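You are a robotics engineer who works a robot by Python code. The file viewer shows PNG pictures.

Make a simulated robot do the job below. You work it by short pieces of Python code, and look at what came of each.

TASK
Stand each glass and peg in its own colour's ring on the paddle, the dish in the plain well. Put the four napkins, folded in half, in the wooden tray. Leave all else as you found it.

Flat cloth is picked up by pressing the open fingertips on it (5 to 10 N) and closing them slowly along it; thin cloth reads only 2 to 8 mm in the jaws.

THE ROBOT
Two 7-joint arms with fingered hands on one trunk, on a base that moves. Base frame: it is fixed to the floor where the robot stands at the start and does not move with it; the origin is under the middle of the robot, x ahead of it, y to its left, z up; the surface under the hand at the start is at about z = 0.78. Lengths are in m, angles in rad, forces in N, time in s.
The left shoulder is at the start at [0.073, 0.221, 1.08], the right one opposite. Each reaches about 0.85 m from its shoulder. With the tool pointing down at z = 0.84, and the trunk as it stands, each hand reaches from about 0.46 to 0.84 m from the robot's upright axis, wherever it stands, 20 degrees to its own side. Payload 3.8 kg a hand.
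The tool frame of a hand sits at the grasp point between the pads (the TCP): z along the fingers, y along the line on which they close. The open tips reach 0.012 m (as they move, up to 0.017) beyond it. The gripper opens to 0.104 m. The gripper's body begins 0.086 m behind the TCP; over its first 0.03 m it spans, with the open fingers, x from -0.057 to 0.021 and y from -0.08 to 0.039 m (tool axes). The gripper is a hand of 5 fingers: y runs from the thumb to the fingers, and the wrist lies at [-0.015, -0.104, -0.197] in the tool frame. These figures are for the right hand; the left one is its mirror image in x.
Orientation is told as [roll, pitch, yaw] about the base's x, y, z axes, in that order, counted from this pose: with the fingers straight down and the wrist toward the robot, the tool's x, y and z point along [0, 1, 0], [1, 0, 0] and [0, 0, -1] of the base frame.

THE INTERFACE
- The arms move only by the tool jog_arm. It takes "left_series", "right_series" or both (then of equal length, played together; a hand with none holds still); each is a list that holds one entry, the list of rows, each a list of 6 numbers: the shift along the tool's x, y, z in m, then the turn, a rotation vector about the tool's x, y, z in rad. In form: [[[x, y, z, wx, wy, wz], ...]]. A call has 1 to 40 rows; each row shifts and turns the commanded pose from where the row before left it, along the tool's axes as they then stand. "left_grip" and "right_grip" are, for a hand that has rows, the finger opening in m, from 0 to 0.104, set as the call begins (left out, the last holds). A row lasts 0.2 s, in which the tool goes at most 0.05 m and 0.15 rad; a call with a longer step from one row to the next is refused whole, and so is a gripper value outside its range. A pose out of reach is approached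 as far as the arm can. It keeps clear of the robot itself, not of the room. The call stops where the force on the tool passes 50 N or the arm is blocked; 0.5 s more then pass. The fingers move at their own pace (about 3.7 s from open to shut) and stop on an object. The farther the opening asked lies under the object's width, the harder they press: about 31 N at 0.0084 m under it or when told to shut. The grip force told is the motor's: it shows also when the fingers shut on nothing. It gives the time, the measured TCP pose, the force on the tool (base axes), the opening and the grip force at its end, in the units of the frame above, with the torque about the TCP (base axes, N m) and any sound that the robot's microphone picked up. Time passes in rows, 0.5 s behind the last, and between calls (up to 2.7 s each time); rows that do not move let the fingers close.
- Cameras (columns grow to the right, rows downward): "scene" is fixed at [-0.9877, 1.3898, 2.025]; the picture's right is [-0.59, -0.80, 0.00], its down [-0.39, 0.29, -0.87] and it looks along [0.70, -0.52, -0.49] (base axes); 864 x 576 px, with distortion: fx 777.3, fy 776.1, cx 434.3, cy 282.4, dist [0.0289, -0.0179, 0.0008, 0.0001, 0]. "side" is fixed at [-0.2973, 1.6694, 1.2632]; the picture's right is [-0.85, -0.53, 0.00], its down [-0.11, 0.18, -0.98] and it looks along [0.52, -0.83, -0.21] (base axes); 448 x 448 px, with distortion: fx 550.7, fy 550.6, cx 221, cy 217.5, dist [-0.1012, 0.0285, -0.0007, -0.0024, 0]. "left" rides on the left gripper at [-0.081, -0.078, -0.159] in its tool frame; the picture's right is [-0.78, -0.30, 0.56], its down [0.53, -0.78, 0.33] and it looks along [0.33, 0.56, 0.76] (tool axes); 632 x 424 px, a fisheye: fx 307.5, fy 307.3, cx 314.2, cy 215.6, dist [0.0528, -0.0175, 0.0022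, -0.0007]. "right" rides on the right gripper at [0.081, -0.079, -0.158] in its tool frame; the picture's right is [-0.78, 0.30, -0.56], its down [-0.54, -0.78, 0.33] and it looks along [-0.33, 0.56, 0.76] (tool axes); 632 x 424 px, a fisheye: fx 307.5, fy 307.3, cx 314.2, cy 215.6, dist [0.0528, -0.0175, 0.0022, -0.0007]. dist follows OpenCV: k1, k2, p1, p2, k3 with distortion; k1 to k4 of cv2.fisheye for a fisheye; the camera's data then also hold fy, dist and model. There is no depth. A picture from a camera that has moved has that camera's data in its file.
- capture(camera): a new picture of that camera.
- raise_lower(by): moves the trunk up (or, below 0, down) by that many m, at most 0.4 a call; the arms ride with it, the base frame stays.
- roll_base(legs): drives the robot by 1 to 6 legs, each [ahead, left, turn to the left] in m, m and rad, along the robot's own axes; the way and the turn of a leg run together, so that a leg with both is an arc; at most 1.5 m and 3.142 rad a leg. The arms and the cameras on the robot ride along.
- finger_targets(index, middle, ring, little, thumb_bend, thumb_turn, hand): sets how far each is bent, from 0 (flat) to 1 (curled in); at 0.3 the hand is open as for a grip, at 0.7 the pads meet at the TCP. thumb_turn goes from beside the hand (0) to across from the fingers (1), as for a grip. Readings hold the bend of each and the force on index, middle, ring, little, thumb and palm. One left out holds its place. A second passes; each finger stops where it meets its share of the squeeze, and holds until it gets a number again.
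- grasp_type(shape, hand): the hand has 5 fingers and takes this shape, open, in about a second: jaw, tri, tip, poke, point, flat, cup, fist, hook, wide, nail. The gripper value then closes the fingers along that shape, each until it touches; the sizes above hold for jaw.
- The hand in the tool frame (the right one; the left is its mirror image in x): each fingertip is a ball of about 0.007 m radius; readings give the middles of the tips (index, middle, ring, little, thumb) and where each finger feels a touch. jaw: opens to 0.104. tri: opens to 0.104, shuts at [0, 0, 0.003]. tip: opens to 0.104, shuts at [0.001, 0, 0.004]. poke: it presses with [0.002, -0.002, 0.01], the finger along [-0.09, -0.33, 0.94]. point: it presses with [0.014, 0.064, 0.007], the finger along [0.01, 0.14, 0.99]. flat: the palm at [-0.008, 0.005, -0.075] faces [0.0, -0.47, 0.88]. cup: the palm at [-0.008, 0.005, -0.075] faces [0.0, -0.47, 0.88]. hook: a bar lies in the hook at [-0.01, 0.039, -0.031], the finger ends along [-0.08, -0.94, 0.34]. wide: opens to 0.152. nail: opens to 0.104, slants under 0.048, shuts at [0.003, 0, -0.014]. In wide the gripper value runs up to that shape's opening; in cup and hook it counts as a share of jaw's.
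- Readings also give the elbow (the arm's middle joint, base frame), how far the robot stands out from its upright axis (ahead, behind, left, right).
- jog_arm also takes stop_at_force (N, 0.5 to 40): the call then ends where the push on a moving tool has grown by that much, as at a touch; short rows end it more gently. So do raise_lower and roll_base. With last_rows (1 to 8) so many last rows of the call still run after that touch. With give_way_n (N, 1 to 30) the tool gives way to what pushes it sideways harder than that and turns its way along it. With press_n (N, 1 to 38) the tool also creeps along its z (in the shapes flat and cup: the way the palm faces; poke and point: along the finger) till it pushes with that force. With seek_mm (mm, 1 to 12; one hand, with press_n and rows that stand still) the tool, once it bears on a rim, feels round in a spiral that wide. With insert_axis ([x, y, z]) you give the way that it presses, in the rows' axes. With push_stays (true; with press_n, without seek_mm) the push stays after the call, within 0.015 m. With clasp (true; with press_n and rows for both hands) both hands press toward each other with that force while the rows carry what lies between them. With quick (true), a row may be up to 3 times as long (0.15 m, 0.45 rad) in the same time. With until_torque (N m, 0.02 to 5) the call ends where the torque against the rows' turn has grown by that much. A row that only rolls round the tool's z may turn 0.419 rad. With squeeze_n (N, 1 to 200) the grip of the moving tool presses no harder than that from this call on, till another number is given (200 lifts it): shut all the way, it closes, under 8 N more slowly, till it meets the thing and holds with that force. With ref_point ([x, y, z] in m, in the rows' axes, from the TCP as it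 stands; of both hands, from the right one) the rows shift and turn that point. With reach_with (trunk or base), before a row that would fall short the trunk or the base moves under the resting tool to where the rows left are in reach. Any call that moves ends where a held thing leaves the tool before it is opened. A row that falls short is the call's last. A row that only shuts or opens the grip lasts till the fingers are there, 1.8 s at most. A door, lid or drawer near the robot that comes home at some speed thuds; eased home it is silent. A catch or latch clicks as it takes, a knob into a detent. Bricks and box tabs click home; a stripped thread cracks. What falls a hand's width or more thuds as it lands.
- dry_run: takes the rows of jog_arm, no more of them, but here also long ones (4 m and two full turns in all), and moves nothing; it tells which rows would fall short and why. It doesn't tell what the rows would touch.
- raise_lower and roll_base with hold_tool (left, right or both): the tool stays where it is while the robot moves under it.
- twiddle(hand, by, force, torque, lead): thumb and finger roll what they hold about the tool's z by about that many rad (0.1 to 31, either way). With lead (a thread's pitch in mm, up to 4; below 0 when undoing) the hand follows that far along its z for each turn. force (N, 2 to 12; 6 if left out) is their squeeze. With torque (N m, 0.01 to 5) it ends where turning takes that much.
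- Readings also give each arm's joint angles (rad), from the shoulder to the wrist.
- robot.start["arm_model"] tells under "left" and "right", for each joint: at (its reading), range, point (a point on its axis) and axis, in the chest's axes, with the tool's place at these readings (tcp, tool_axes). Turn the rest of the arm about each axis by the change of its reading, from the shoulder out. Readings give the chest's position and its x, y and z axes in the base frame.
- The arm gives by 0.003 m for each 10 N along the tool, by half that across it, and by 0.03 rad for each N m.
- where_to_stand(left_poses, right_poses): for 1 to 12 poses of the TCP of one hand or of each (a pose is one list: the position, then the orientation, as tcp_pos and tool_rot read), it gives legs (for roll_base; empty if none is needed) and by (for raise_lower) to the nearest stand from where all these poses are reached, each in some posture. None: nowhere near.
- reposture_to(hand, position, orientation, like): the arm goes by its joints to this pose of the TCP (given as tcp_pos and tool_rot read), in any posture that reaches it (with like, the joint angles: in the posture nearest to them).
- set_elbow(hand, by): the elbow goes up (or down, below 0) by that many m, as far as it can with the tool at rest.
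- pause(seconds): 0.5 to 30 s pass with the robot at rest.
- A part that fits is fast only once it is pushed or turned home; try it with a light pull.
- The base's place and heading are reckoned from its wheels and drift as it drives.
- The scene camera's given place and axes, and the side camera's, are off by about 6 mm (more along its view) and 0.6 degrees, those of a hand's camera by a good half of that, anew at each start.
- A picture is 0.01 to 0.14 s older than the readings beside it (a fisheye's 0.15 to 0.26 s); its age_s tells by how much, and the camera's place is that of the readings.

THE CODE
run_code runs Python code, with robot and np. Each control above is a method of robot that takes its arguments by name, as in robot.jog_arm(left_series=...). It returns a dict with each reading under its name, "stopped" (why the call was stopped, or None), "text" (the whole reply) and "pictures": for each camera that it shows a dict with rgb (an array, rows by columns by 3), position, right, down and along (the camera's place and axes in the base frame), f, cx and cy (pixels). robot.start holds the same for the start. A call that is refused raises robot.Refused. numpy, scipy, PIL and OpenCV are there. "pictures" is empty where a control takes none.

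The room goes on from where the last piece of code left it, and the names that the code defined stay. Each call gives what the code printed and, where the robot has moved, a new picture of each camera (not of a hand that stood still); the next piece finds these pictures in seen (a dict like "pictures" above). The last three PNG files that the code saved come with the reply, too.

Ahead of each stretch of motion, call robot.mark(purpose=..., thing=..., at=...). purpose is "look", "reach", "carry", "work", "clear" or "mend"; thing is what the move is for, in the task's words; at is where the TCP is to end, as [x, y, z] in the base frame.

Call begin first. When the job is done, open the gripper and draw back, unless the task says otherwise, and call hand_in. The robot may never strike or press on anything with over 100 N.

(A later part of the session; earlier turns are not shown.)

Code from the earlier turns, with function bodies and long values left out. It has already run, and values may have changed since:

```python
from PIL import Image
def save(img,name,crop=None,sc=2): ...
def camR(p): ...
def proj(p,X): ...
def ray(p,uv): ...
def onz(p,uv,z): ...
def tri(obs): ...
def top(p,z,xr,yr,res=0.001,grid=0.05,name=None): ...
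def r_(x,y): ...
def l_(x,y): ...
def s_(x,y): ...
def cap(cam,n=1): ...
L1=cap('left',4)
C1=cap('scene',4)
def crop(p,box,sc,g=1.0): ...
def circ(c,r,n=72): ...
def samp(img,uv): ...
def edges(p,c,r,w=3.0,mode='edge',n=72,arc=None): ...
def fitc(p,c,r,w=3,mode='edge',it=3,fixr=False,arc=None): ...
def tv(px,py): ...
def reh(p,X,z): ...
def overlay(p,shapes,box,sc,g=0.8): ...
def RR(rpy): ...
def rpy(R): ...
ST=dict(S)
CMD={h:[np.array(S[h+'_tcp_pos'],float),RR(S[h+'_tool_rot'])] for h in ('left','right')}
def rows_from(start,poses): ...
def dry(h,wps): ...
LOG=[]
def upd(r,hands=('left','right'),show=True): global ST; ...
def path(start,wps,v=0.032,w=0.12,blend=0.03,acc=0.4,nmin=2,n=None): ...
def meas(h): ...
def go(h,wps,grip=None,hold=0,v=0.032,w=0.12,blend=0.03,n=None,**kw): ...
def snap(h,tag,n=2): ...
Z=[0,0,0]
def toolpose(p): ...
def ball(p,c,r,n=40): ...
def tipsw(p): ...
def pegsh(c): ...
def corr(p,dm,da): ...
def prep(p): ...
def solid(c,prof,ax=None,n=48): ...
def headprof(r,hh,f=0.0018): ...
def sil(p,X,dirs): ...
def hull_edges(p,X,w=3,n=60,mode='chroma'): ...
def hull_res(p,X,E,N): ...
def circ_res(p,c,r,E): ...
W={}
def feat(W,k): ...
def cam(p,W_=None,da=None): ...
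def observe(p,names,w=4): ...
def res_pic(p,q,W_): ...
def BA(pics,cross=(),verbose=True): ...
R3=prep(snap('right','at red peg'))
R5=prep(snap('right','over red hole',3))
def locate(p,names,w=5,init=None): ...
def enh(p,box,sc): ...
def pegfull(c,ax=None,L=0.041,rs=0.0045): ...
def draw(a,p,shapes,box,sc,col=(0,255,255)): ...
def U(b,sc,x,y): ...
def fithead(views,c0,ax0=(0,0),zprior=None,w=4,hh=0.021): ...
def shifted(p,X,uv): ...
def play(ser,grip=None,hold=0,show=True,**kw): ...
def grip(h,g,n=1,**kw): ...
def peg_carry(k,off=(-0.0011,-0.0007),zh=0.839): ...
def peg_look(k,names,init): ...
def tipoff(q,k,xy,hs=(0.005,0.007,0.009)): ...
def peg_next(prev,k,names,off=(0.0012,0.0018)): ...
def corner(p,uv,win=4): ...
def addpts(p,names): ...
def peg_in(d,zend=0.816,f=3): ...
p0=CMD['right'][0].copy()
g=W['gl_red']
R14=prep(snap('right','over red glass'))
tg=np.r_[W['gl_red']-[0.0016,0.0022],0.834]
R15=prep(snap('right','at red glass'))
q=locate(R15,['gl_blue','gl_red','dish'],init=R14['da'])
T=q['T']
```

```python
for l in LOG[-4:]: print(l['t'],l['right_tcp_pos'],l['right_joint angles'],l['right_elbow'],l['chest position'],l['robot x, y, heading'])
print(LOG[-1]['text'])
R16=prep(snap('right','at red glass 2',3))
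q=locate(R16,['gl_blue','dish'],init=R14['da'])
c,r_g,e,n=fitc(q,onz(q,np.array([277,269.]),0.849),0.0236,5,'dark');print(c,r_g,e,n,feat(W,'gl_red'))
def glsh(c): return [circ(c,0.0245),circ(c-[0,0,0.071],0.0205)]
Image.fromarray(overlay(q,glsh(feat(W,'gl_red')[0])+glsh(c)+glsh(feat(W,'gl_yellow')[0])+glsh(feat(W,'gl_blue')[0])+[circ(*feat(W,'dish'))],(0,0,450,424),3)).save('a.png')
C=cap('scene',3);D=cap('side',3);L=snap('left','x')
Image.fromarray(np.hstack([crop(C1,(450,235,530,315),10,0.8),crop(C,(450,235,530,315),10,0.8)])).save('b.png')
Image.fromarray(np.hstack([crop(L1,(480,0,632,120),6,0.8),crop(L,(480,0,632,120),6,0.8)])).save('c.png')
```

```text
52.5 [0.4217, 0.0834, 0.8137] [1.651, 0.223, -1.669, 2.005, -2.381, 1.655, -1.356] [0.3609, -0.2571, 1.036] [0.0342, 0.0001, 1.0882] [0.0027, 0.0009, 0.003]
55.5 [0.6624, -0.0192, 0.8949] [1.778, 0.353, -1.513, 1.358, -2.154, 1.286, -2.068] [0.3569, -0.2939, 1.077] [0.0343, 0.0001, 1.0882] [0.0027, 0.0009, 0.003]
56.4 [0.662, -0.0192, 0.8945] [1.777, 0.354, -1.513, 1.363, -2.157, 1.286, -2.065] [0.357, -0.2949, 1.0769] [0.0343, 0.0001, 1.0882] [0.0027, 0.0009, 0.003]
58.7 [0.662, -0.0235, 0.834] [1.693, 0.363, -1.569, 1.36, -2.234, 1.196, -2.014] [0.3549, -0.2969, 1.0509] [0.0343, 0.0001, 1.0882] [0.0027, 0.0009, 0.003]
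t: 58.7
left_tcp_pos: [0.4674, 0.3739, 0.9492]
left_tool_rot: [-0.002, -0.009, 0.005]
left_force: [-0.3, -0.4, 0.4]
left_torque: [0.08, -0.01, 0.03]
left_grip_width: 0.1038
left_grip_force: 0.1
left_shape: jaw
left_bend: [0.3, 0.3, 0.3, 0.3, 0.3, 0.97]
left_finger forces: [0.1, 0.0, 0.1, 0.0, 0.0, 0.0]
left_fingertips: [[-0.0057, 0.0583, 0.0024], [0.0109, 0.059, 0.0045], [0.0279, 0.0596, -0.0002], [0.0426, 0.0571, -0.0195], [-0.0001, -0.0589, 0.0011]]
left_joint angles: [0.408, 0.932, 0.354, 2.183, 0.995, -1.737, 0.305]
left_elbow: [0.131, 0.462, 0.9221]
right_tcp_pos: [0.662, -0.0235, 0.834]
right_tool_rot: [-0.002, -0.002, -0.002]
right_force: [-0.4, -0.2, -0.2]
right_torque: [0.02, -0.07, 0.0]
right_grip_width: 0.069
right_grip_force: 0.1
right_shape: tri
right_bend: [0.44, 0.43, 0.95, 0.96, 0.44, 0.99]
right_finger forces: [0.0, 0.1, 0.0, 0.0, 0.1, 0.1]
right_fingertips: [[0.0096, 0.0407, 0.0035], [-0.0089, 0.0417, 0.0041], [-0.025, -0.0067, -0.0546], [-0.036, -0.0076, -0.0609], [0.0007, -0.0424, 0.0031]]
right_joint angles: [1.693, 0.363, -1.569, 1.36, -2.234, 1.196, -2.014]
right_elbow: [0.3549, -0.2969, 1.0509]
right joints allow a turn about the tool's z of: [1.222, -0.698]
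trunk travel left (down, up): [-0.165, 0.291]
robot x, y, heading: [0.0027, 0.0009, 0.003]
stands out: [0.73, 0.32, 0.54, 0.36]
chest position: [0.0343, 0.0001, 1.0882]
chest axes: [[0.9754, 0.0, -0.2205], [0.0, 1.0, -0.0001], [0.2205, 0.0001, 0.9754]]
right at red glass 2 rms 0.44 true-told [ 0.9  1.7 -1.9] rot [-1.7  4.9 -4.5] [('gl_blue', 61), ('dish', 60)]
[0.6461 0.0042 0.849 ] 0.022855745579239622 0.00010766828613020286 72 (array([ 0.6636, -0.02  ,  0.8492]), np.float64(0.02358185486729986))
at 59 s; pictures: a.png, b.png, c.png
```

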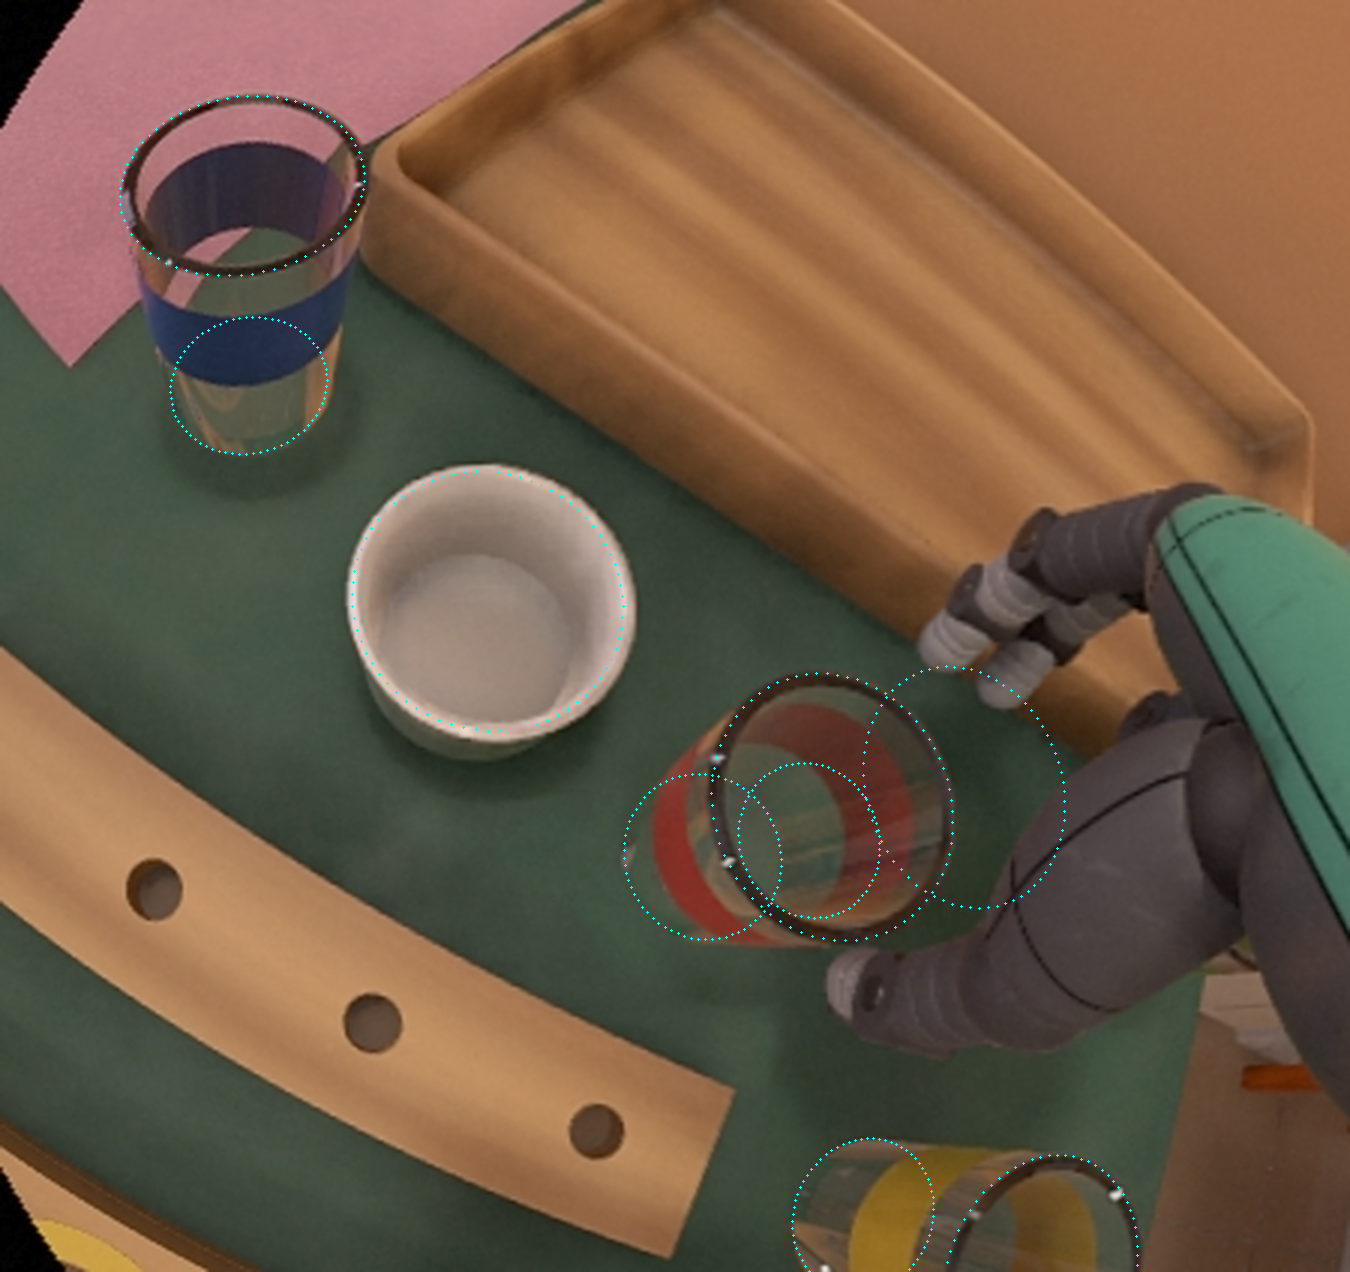

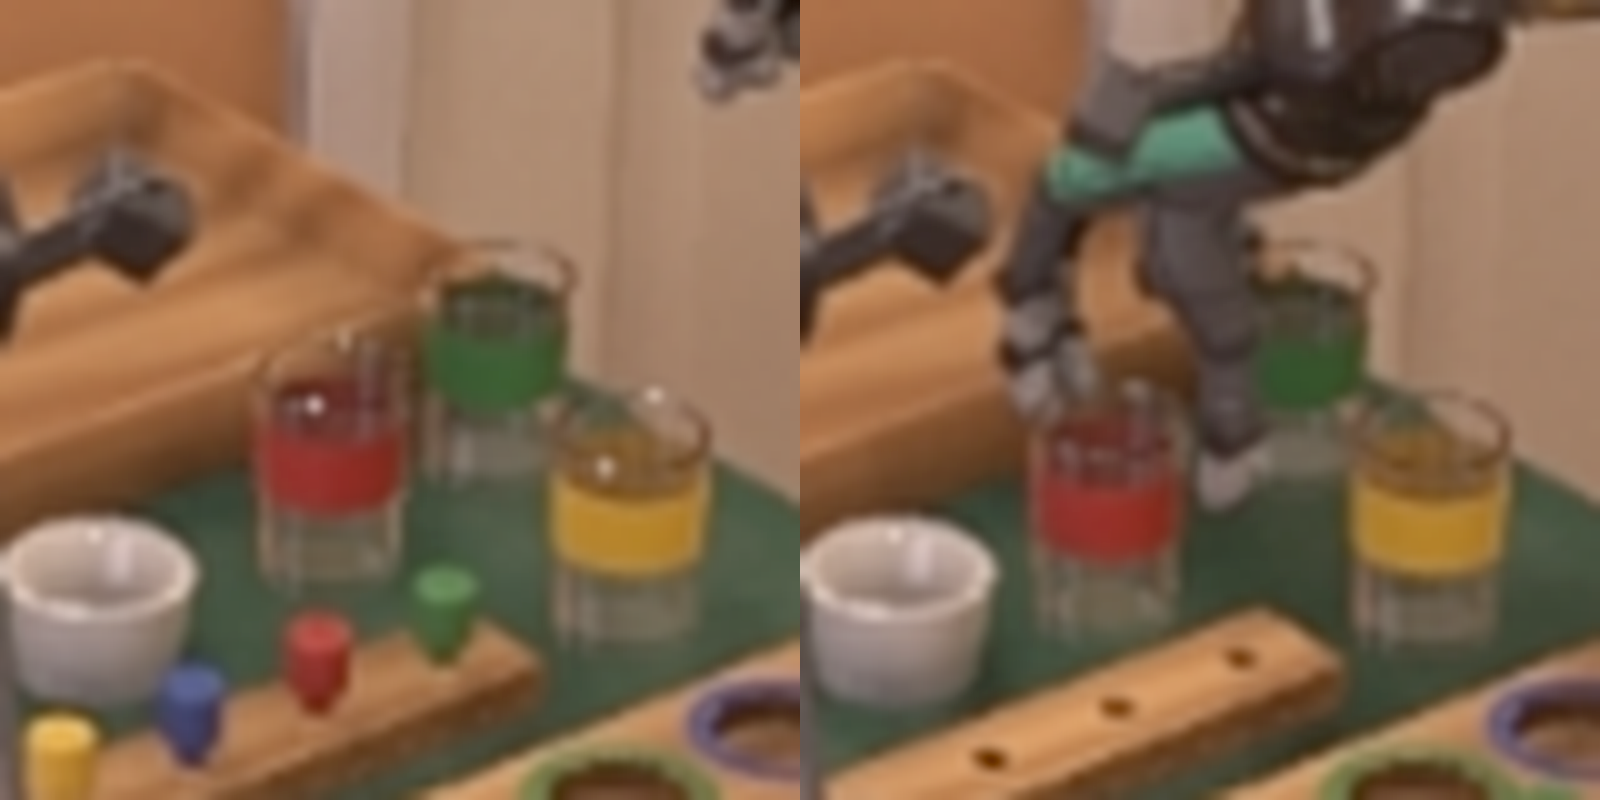

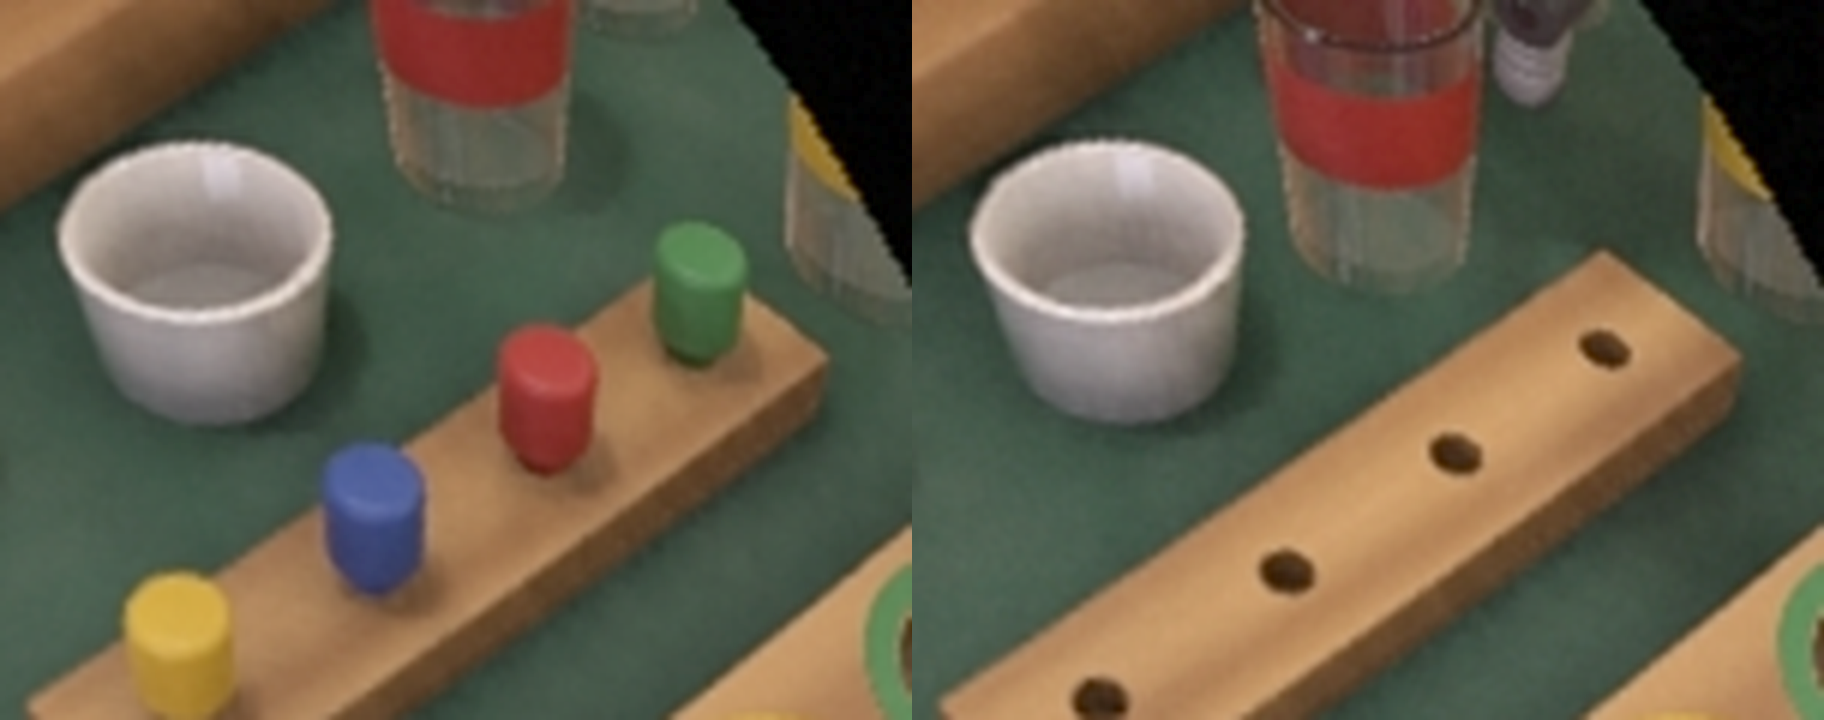

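```python
L6=prep(snap('left','after nudge',3));l6=locate(L6,['ring_red','ring_yellow','gl_blue','dish'],init=L1['da'])
# band edges: measure on the blue glass, then use for red
for z in (0.845,0.849,0.853):
    print(z,fitc(q,onz(q,np.array([277,269.]),z),0.0236,5,'dark')[:2])
c=fitc(q,onz(q,np.array([277,269.]),0.849),0.0236,5,'dark')[0]
def glsh(c): return [circ(c,0.0245,48),circ(c-[0,0,0.071],0.0205,48)]
Image.fromarray(overlay(l6,glsh(c)+glsh(feat(W,'gl_blue')[0]),(410,0,632,120),7)).save('a.png')
D=cap('side',4)
Image.fromarray(crop(D,(205,180,295,245),14,0.7)).save('b.png')
```

```text
left after nudge rms 0.20 true-told [-0.6 -1.1 -0.6] rot [-0.3  2.1  3.6] [('ring_red', 72), ('ring_yellow', 50), ('gl_blue', 72), ('dish', 70)]
0.845 (array([0.6472, 0.0035, 0.845 ]), np.float64(0.024488206529354323))
0.849 (array([0.6461, 0.0042, 0.849 ]), np.float64(0.022855745579239622))
0.853 (array([0.6438, 0.0066, 0.853 ]), np.float64(0.023170516195407935))
at 59 s; pictures: a.png, b.png
```

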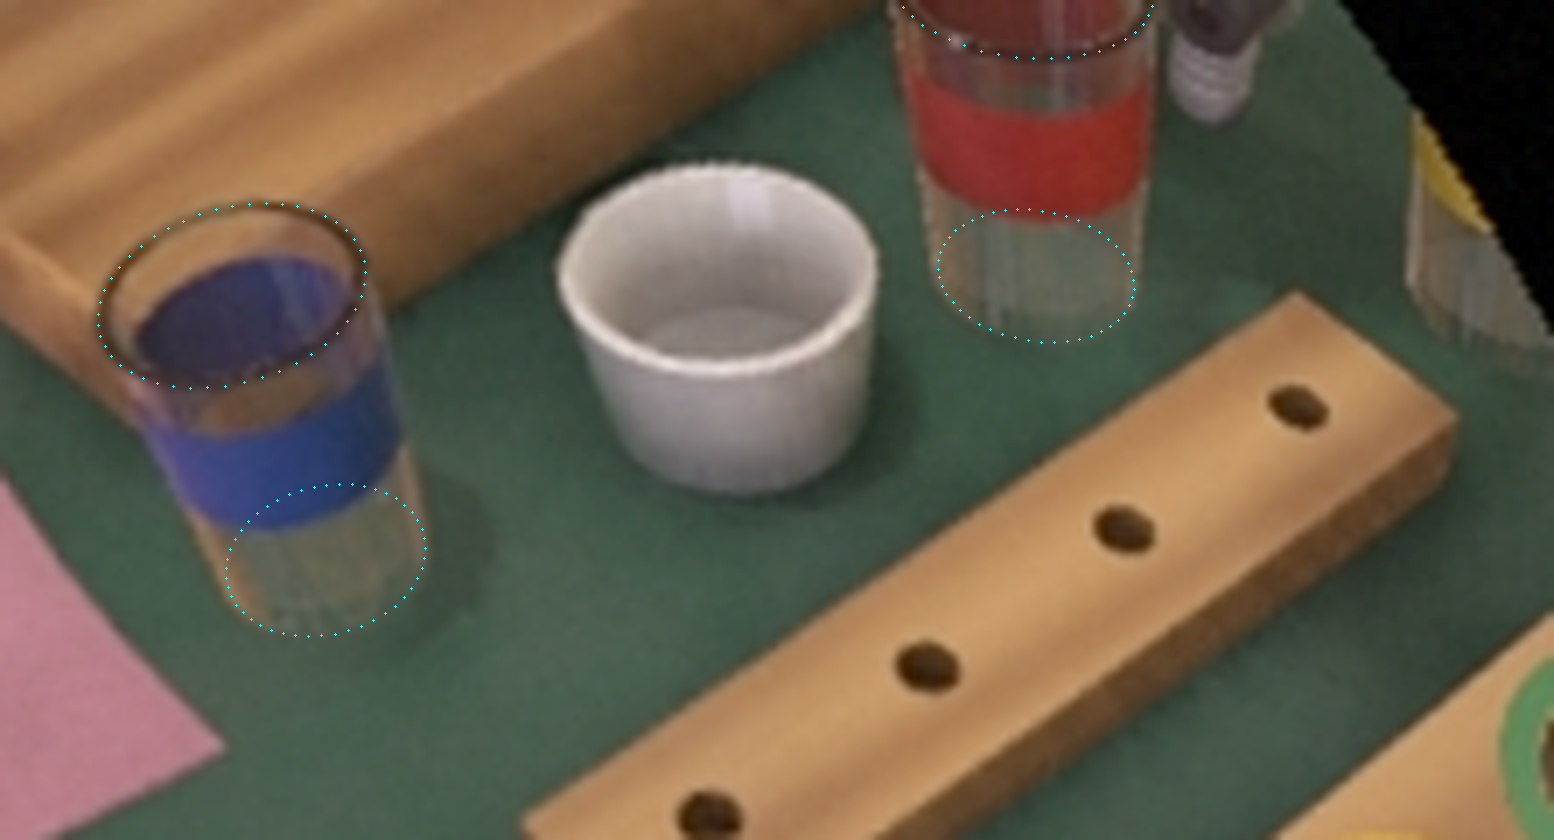

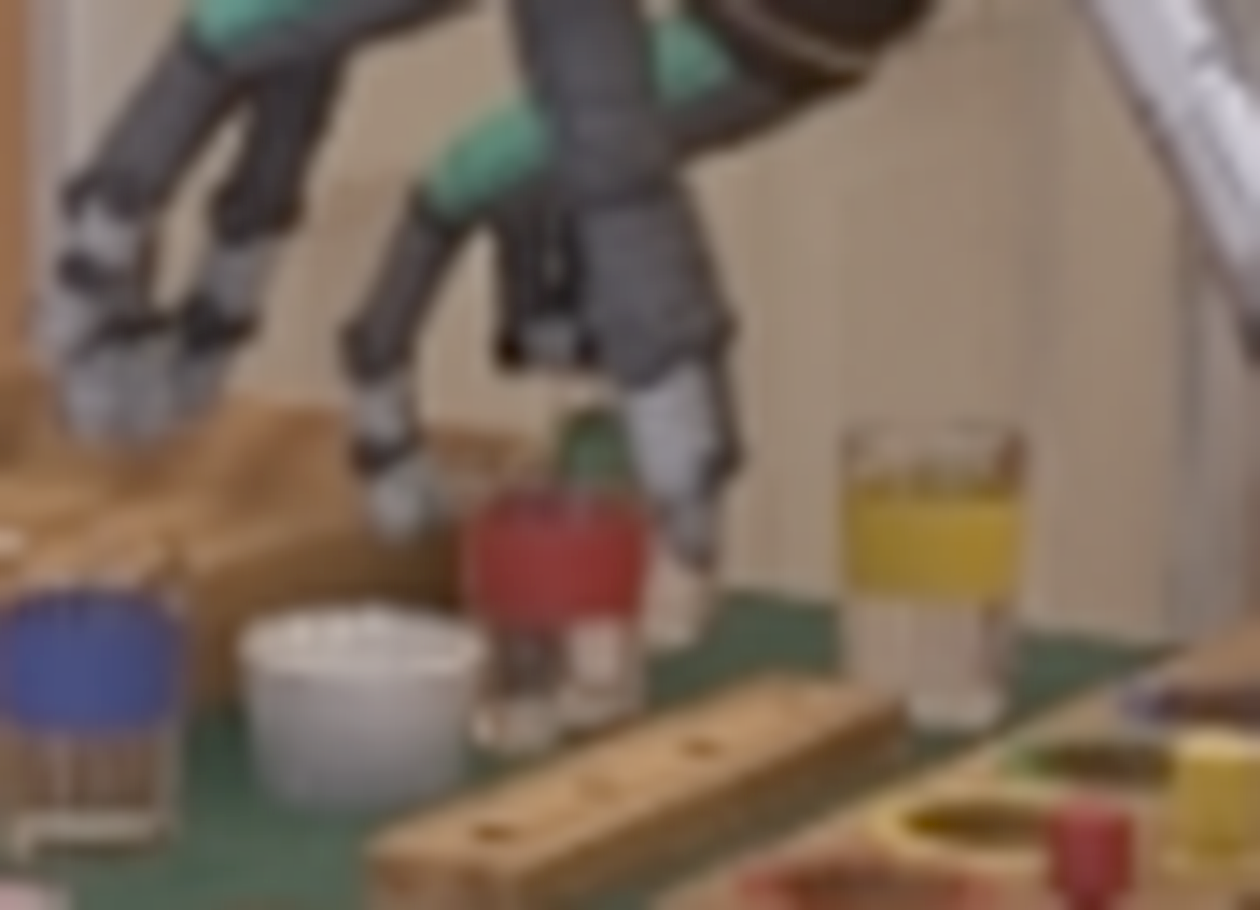

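```python
W['gl_red']=np.array([0.6461,0.0045])
CMD['right']=[np.array([0.662,-0.0233,0.834]),RR([-0.001,-0.001,-0.001])]
p0=CMD['right'][0].copy()
robot.mark(purpose='mend',thing='red glass',at=list(p0+[-0.0178,0.0253,0.005]))
r=go('right',[(p0+[-0.015,0.007,0.004],Z),(p0+[-0.0178,0.0253,0.005],Z)],v=0.01,blend=0.005,hold=1)
R17=prep(snap('right','at red glass 3'))
q=locate(R17,['gl_blue','dish'],init=R16['da'])
def rimfit(q,c0,w=5):
    c,r_g,e,n=fitc(q,c0,0.0236,w,'dark',fixr=True); c,r_g,e,n=fitc(q,c,0.0236,2,'dark',fixr=True); T=q['T']
    print('rim',c,'e %.4f'%e,n,'in tool',T[1].T@(c-T[0])); return c
c=rimfit(q,feat(W,'gl_red')[0])
Image.fromarray(overlay(q,glsh(c),(200,170,400,380),4)).save('a.png')
```

```text
right t 60.2 pos [0.6437, 0.0028, 0.8399] rot [-0.002, -0.002, 0.0] F [-0.2, -0.2, 0.2] T [0.02, -0.01, 0.01] w 0.069 gf 0.0 ff [0.0, 0.0, 0.0, 0.1, 0.0, 0.1]
   err mm [-0.5  0.8  0.9] rot [-0.002 -0.002 -0.   ]
right at red glass 3 rms 0.48 true-told [ 0.8 -1.2 -0.9] rot [-4.6  2.3  2.1] [('gl_blue', 68), ('dish', 63)]
rim [0.6462 0.0047 0.8492] e 0.0002 70 in tool [ 0.0031  0.0017 -0.0102]
at 60 s; pictures: scene, right, side, a.png
```

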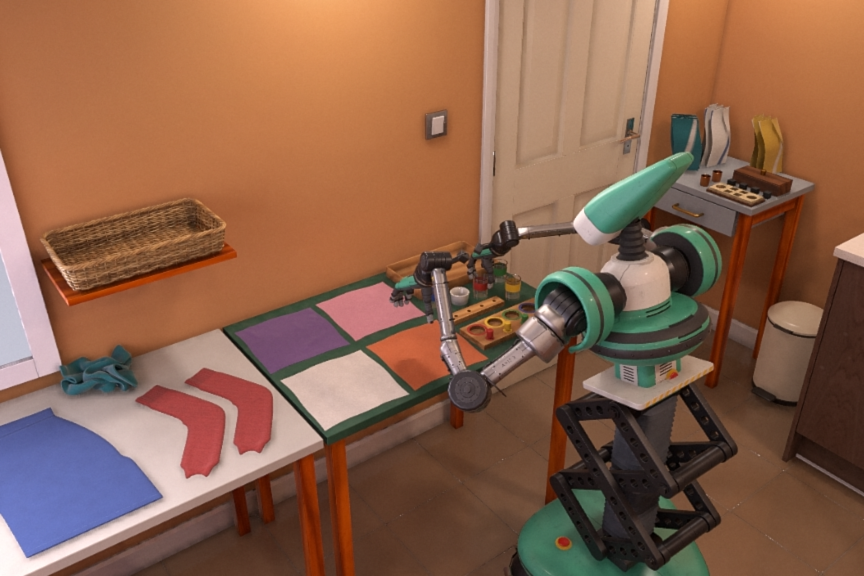

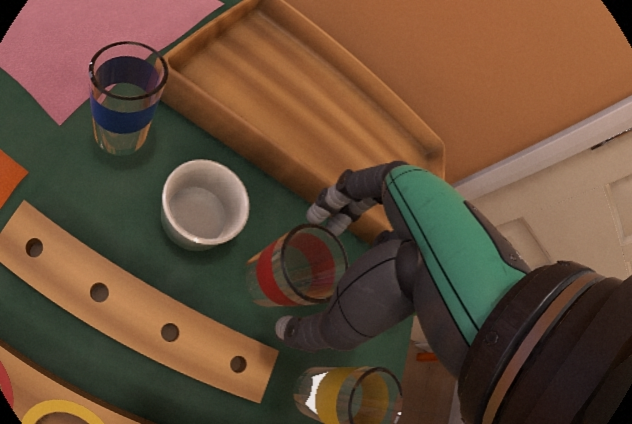

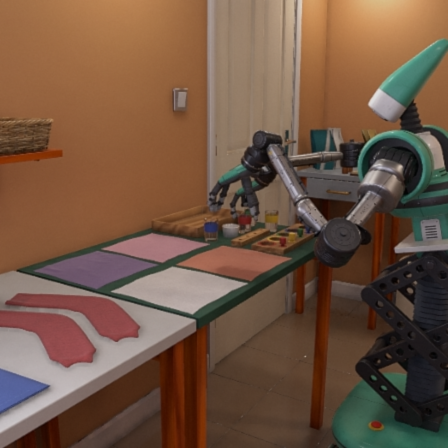

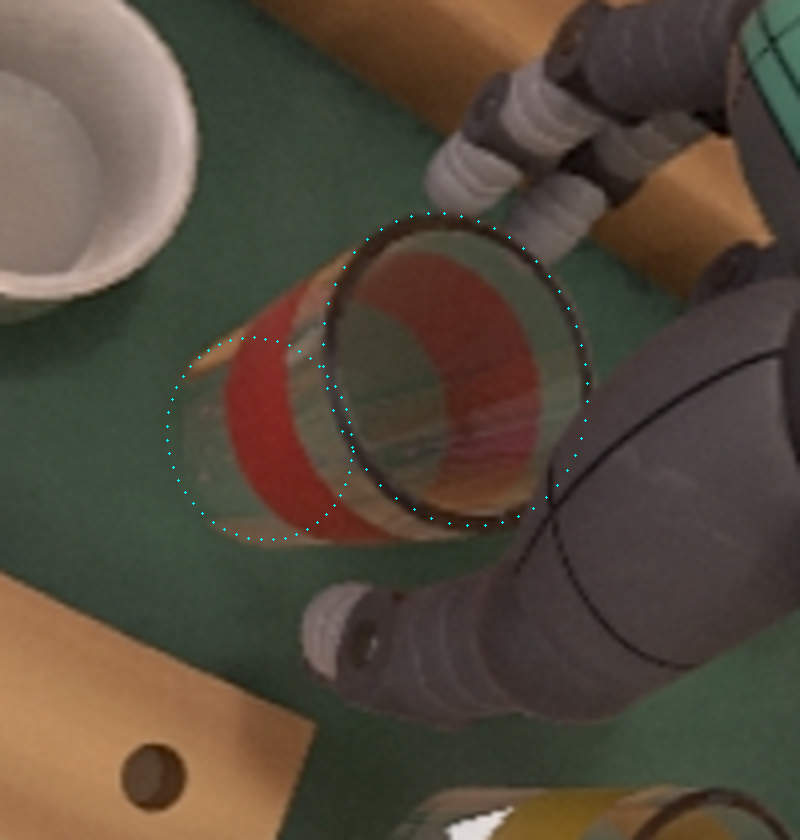

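```python
robot.mark(purpose='reach',thing='red glass',at=list(CMD['right'][0]+[0.0005,0.0015,-0.001]))
r=play({'right':[(CMD['right'][0]+[0.0005,0.0015,-0.001],RR(Z))]},grip=0.0,hold=5,squeeze_n=8)
print(ST['right_fingertips'],ST['right_touch'])
R18=prep(snap('right','red glass held'))
q=locate(R18,['gl_blue','dish'],init=R17['da'])
c=rimfit(q,feat(W,'gl_red')[0])
Image.fromarray(overlay(q,glsh(c),(200,170,400,380),4)).save('a.png')
```

```text
right t 62.0 pos [0.6448, 0.0039, 0.8379] rot [-0.002, -0.002, -0.002] F [0.4, -0.6, 0.1] T [0.06, 0.03, 0.03] w 0.0394 gf 5.5 ff [2.7, 1.8, 0.0, 0.1, 4.3, 0.0]
   err mm [ 0.1  0.4 -0.1] rot [-0.002 -0.002 -0.002]
[[0.0092, 0.0237, 0.0041], [-0.009, 0.0235, 0.0043], [-0.025, -0.0065, -0.0565], [-0.036, -0.0071, -0.061], [0.0006, -0.0326, 0.0035]] [[0.0093, 0.0192, 0.0041], [-0.0073, 0.0175, 0.0041], None, None, [0.0, -0.0265, 0.0029]]
right red glass held rms 0.29 true-told [ 1.2  0.3 -1.2] rot [-1.1  3.7 -3.9] [('gl_blue', 68), ('dish', 61)]
rim [0.6445 0.0052 0.8492] e 0.0003 68 in tool [ 0.0009 -0.0016 -0.0125]
at 62 s; pictures: scene, right, side, a.png
```

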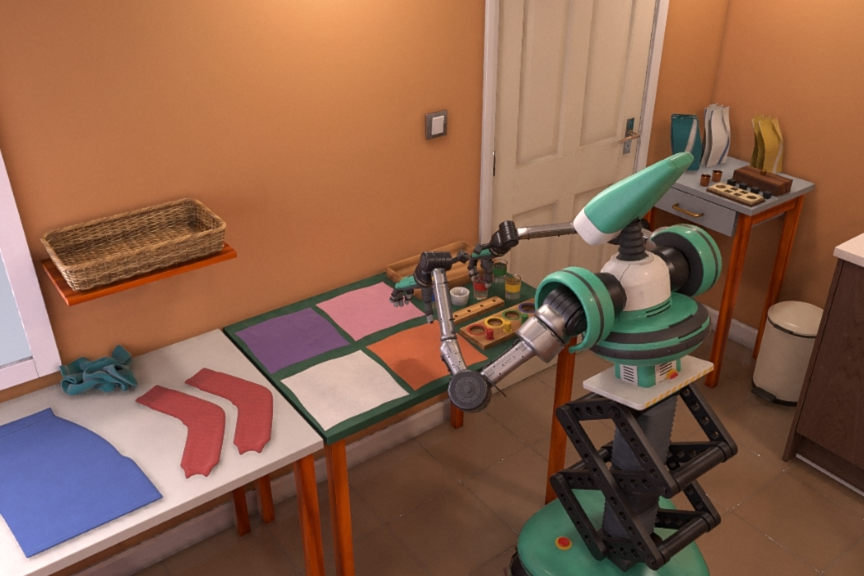

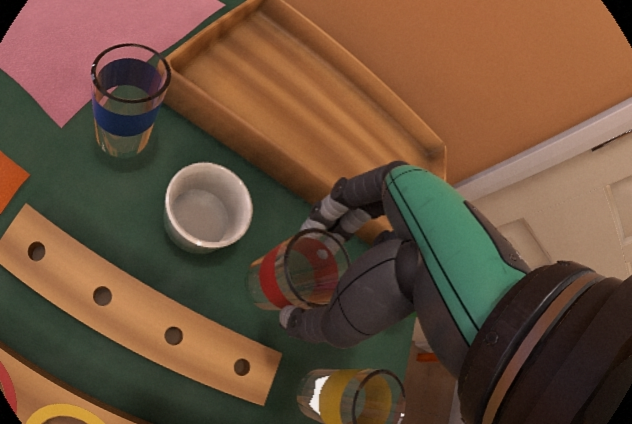

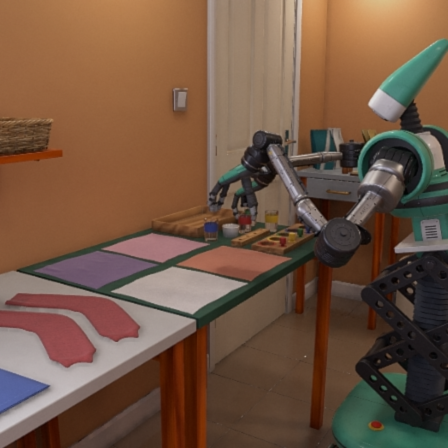

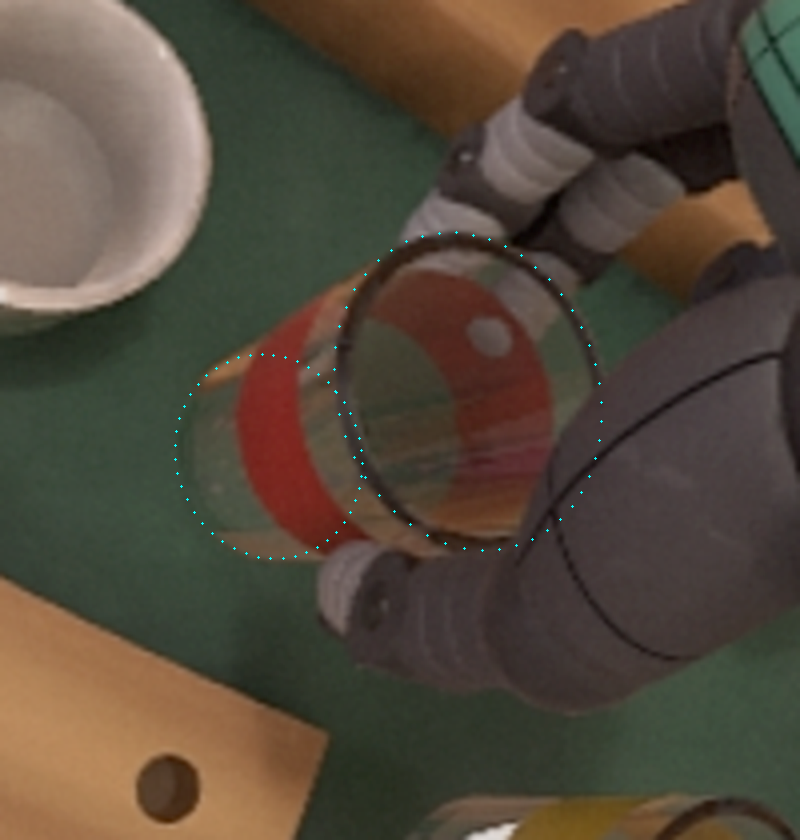

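```python
def glass_carry(k,via=[],lift=0.05,zh=0.864,off=(0.0006,-0.0019),ori=Z):
    t=W['ring_'+k]+off; p0=CMD['right'][0].copy()
    robot.mark(purpose='carry',thing=k+' glass',at=[t[0],t[1],0.846])
    z=p0[2]+lift
    r=go('right',[(p0+[0,0,lift],CMD['right'][1])]+[([a,b,z],ori) for a,b in via]+[([t[0],t[1],z],ori),([t[0],t[1],zh],ori)],v=0.026,blend=0.02,hold=2)
    print(ST['right_touch'])
def glassfit(q,c0):
    """rim pose from the dark rim line; returns centre"""
    return rimfit(q,c0)
def glass_look(k,names,init,ct=(0.0009,-0.0016,-0.0125)):
    p=prep(snap('right','over %s well'%k,2)); q=locate(p,names,init=init); T=q['T']
    c=rimfit(q,T[0]+T[1]@np.array(ct)); hc=feat(W,'ring_'+k)[0]; print('rim-well mm',(c-hc)*1000)
    b=(220,190,380,340);a=crop(q,b,5,0.7)
    Image.fromarray(np.hstack([draw(draw(a,q,glsh(c),b,5),q,[circ(hc,0.023,48)],b,5,(255,255,0)),a])).save('a.png')
    return p,q,c-hc
glass_carry('red')
R19,q,d=glass_look('red',['ring_red','gl_blue','dish'],R5['da'])
D=cap('side',4);L=snap('left','x',2)
Image.fromarray(np.hstack([crop(D,(245,200,305,260),12,0.7),crop(L,(510,100,630,220),6,0.7)])).save('b.png')
```

```text
right t 65.4 pos [0.4786, 0.1525, 0.8648] rot [0.0, 0.0, 0.0] F [-0.1, -0.5, -1.0] T [0.06, -0.03, 0.04] w 0.0377 gf 8.4 ff [4.1, 3.4, 0.1, 0.0, 7.5, 0.1]
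   err mm [-0.3  0.7  0.8] rot [0. 0. 0.]
[[0.0081, 0.019, 0.0043], [-0.0067, 0.0177, 0.004], None, None, [-0.0005, -0.0271, 0.0034]]
right over red well rms 0.35 true-told [ 1.   1.  -1.1] rot [-4.1  2.8 -0.7] [('ring_red', 58), ('gl_blue', 71), ('dish', 45)]
rim [0.4787 0.1551 0.8762] e 0.0004 68 in tool [ 0.0016 -0.0009 -0.0125]
rim-well mm [ 0.4173  1.3447 80.7638]
at 65 s; pictures: scene, right, side, a.png, b.png
```

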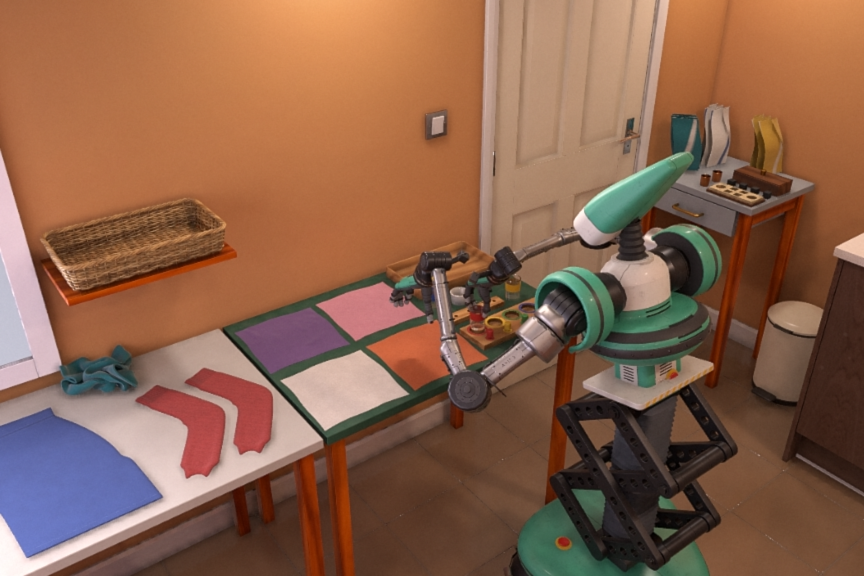

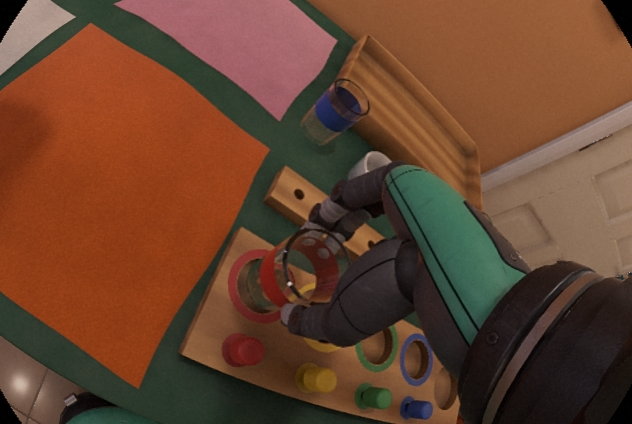

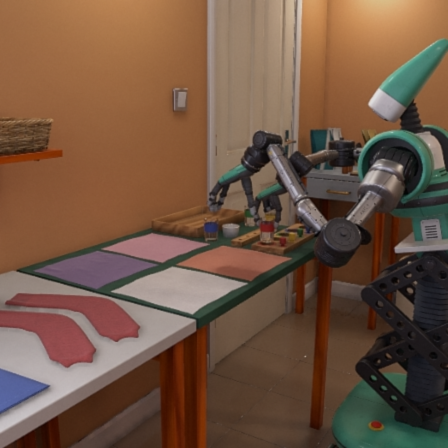

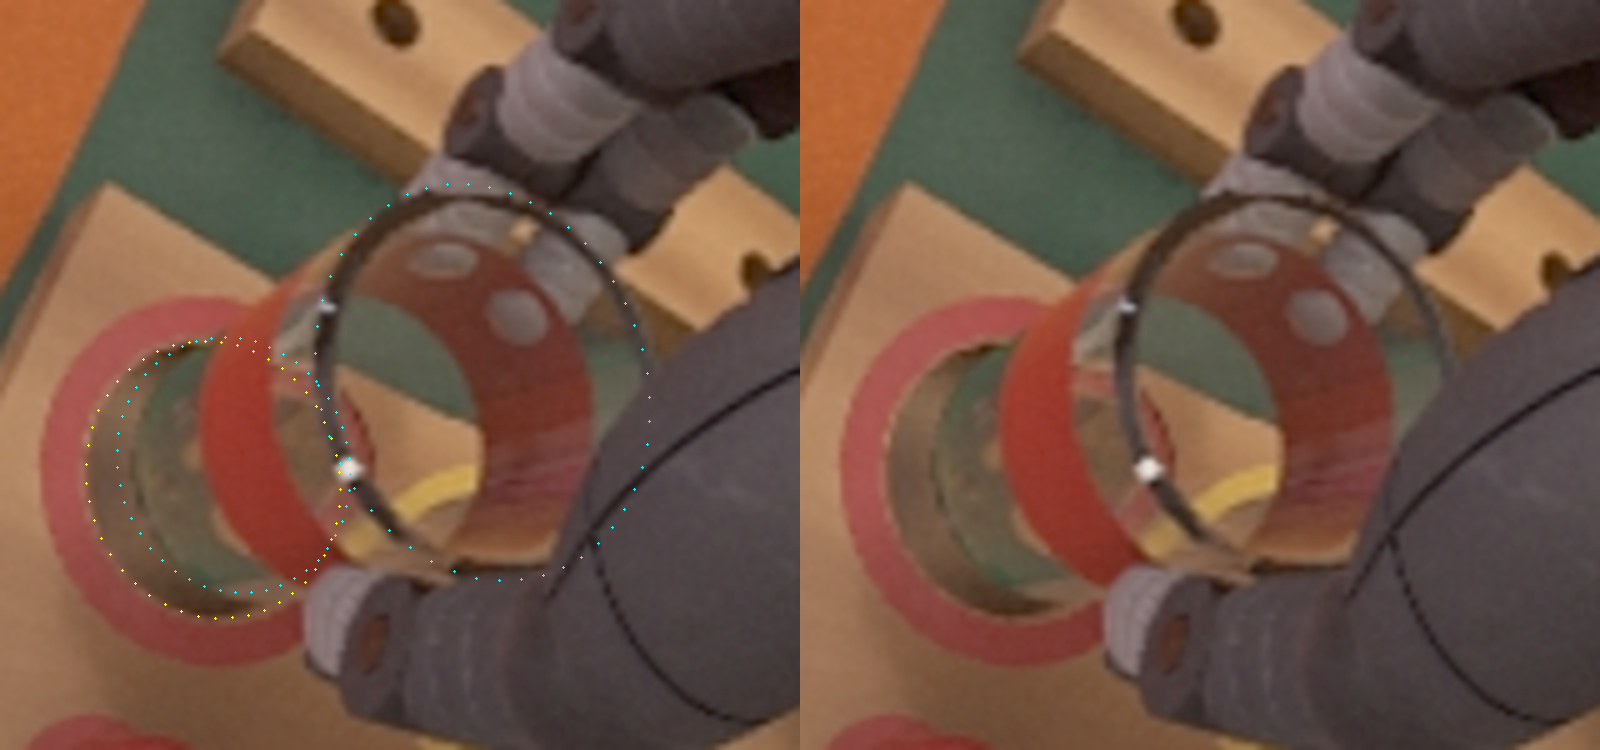

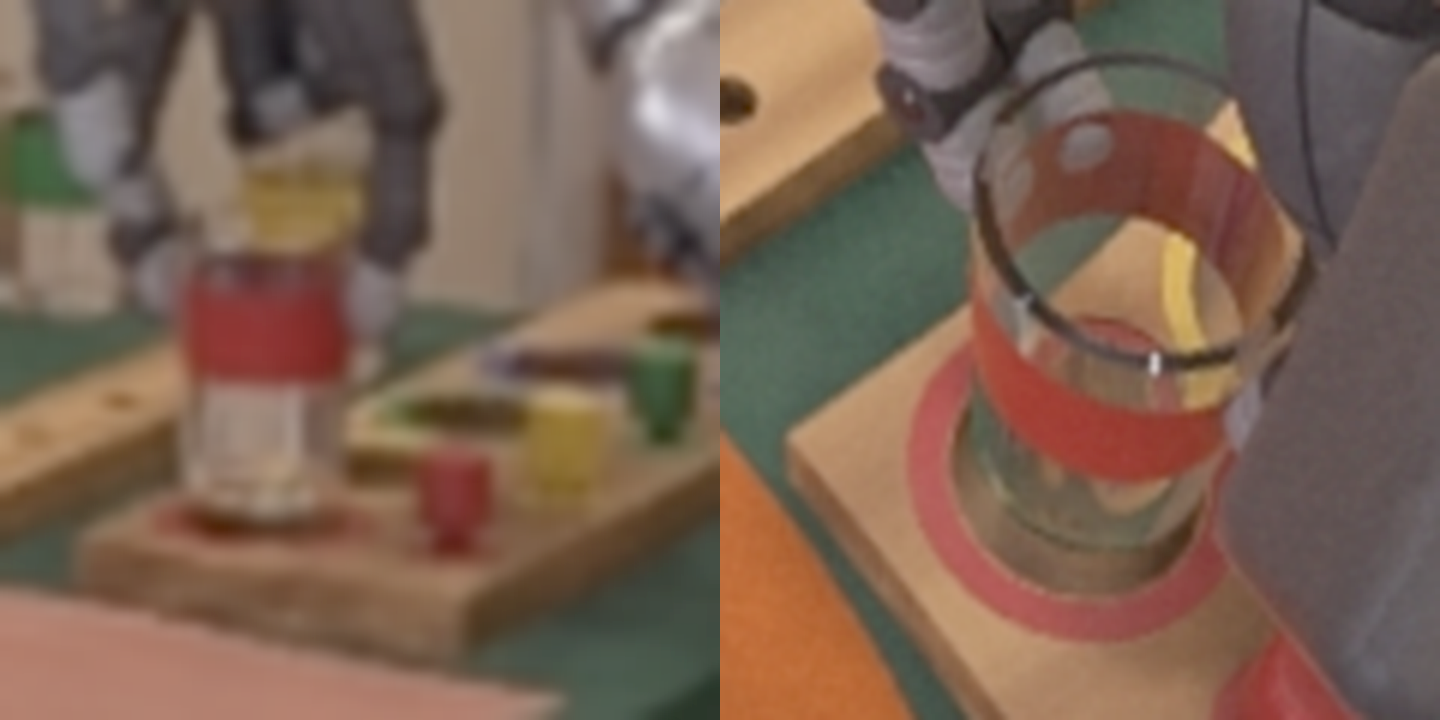

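```python
def set_down(d,zend,f=3,step=0.0035):
    p0=CMD['right'][0]+[d[0],d[1],0]; n=int(round((p0[2]-zend)/step)); R=CMD['right'][1]
    ps=[(np.r_[p0[:2],z],R) for z in np.linspace(p0[2],zend,n+1)[1:]]
    r=play({'right':ps},stop_at_force=f); print(ST['right_touch'])
    p=snap('right','in',2);D=cap('side',3); Image.fromarray(np.hstack([crop(p,(220,190,380,340),4.8,0.7),crop(D,(245,200,325,260),12,0.7)])).save('a.png')
set_down((-0.0002,-0.0004),0.840)
```

```text
STOPPED: stopped in row 7 (right hand): the force on the tool changed by as much as was asked; the commanded pose now lies on the row's line, as far along as the tool got
right t 67.5 pos [0.4788, 0.1519, 0.8436] rot [0.0, 0.0, 0.0] F [-0.2, 0.4, 0.1] T [-0.05, 0.01, -0.03] w 0.038 gf 7.9 ff [4.3, 3.7, 0.0, 0.0, 7.7, 0.1]
   err mm [ 0.1  0.5 -0. ] rot [0. 0. 0.]
[[0.0078, 0.0189, 0.0035], [-0.0068, 0.0179, 0.0024], None, None, [-0.0012, -0.0272, 0.002]]
at 68 s; pictures: scene, right, side, a.png
```

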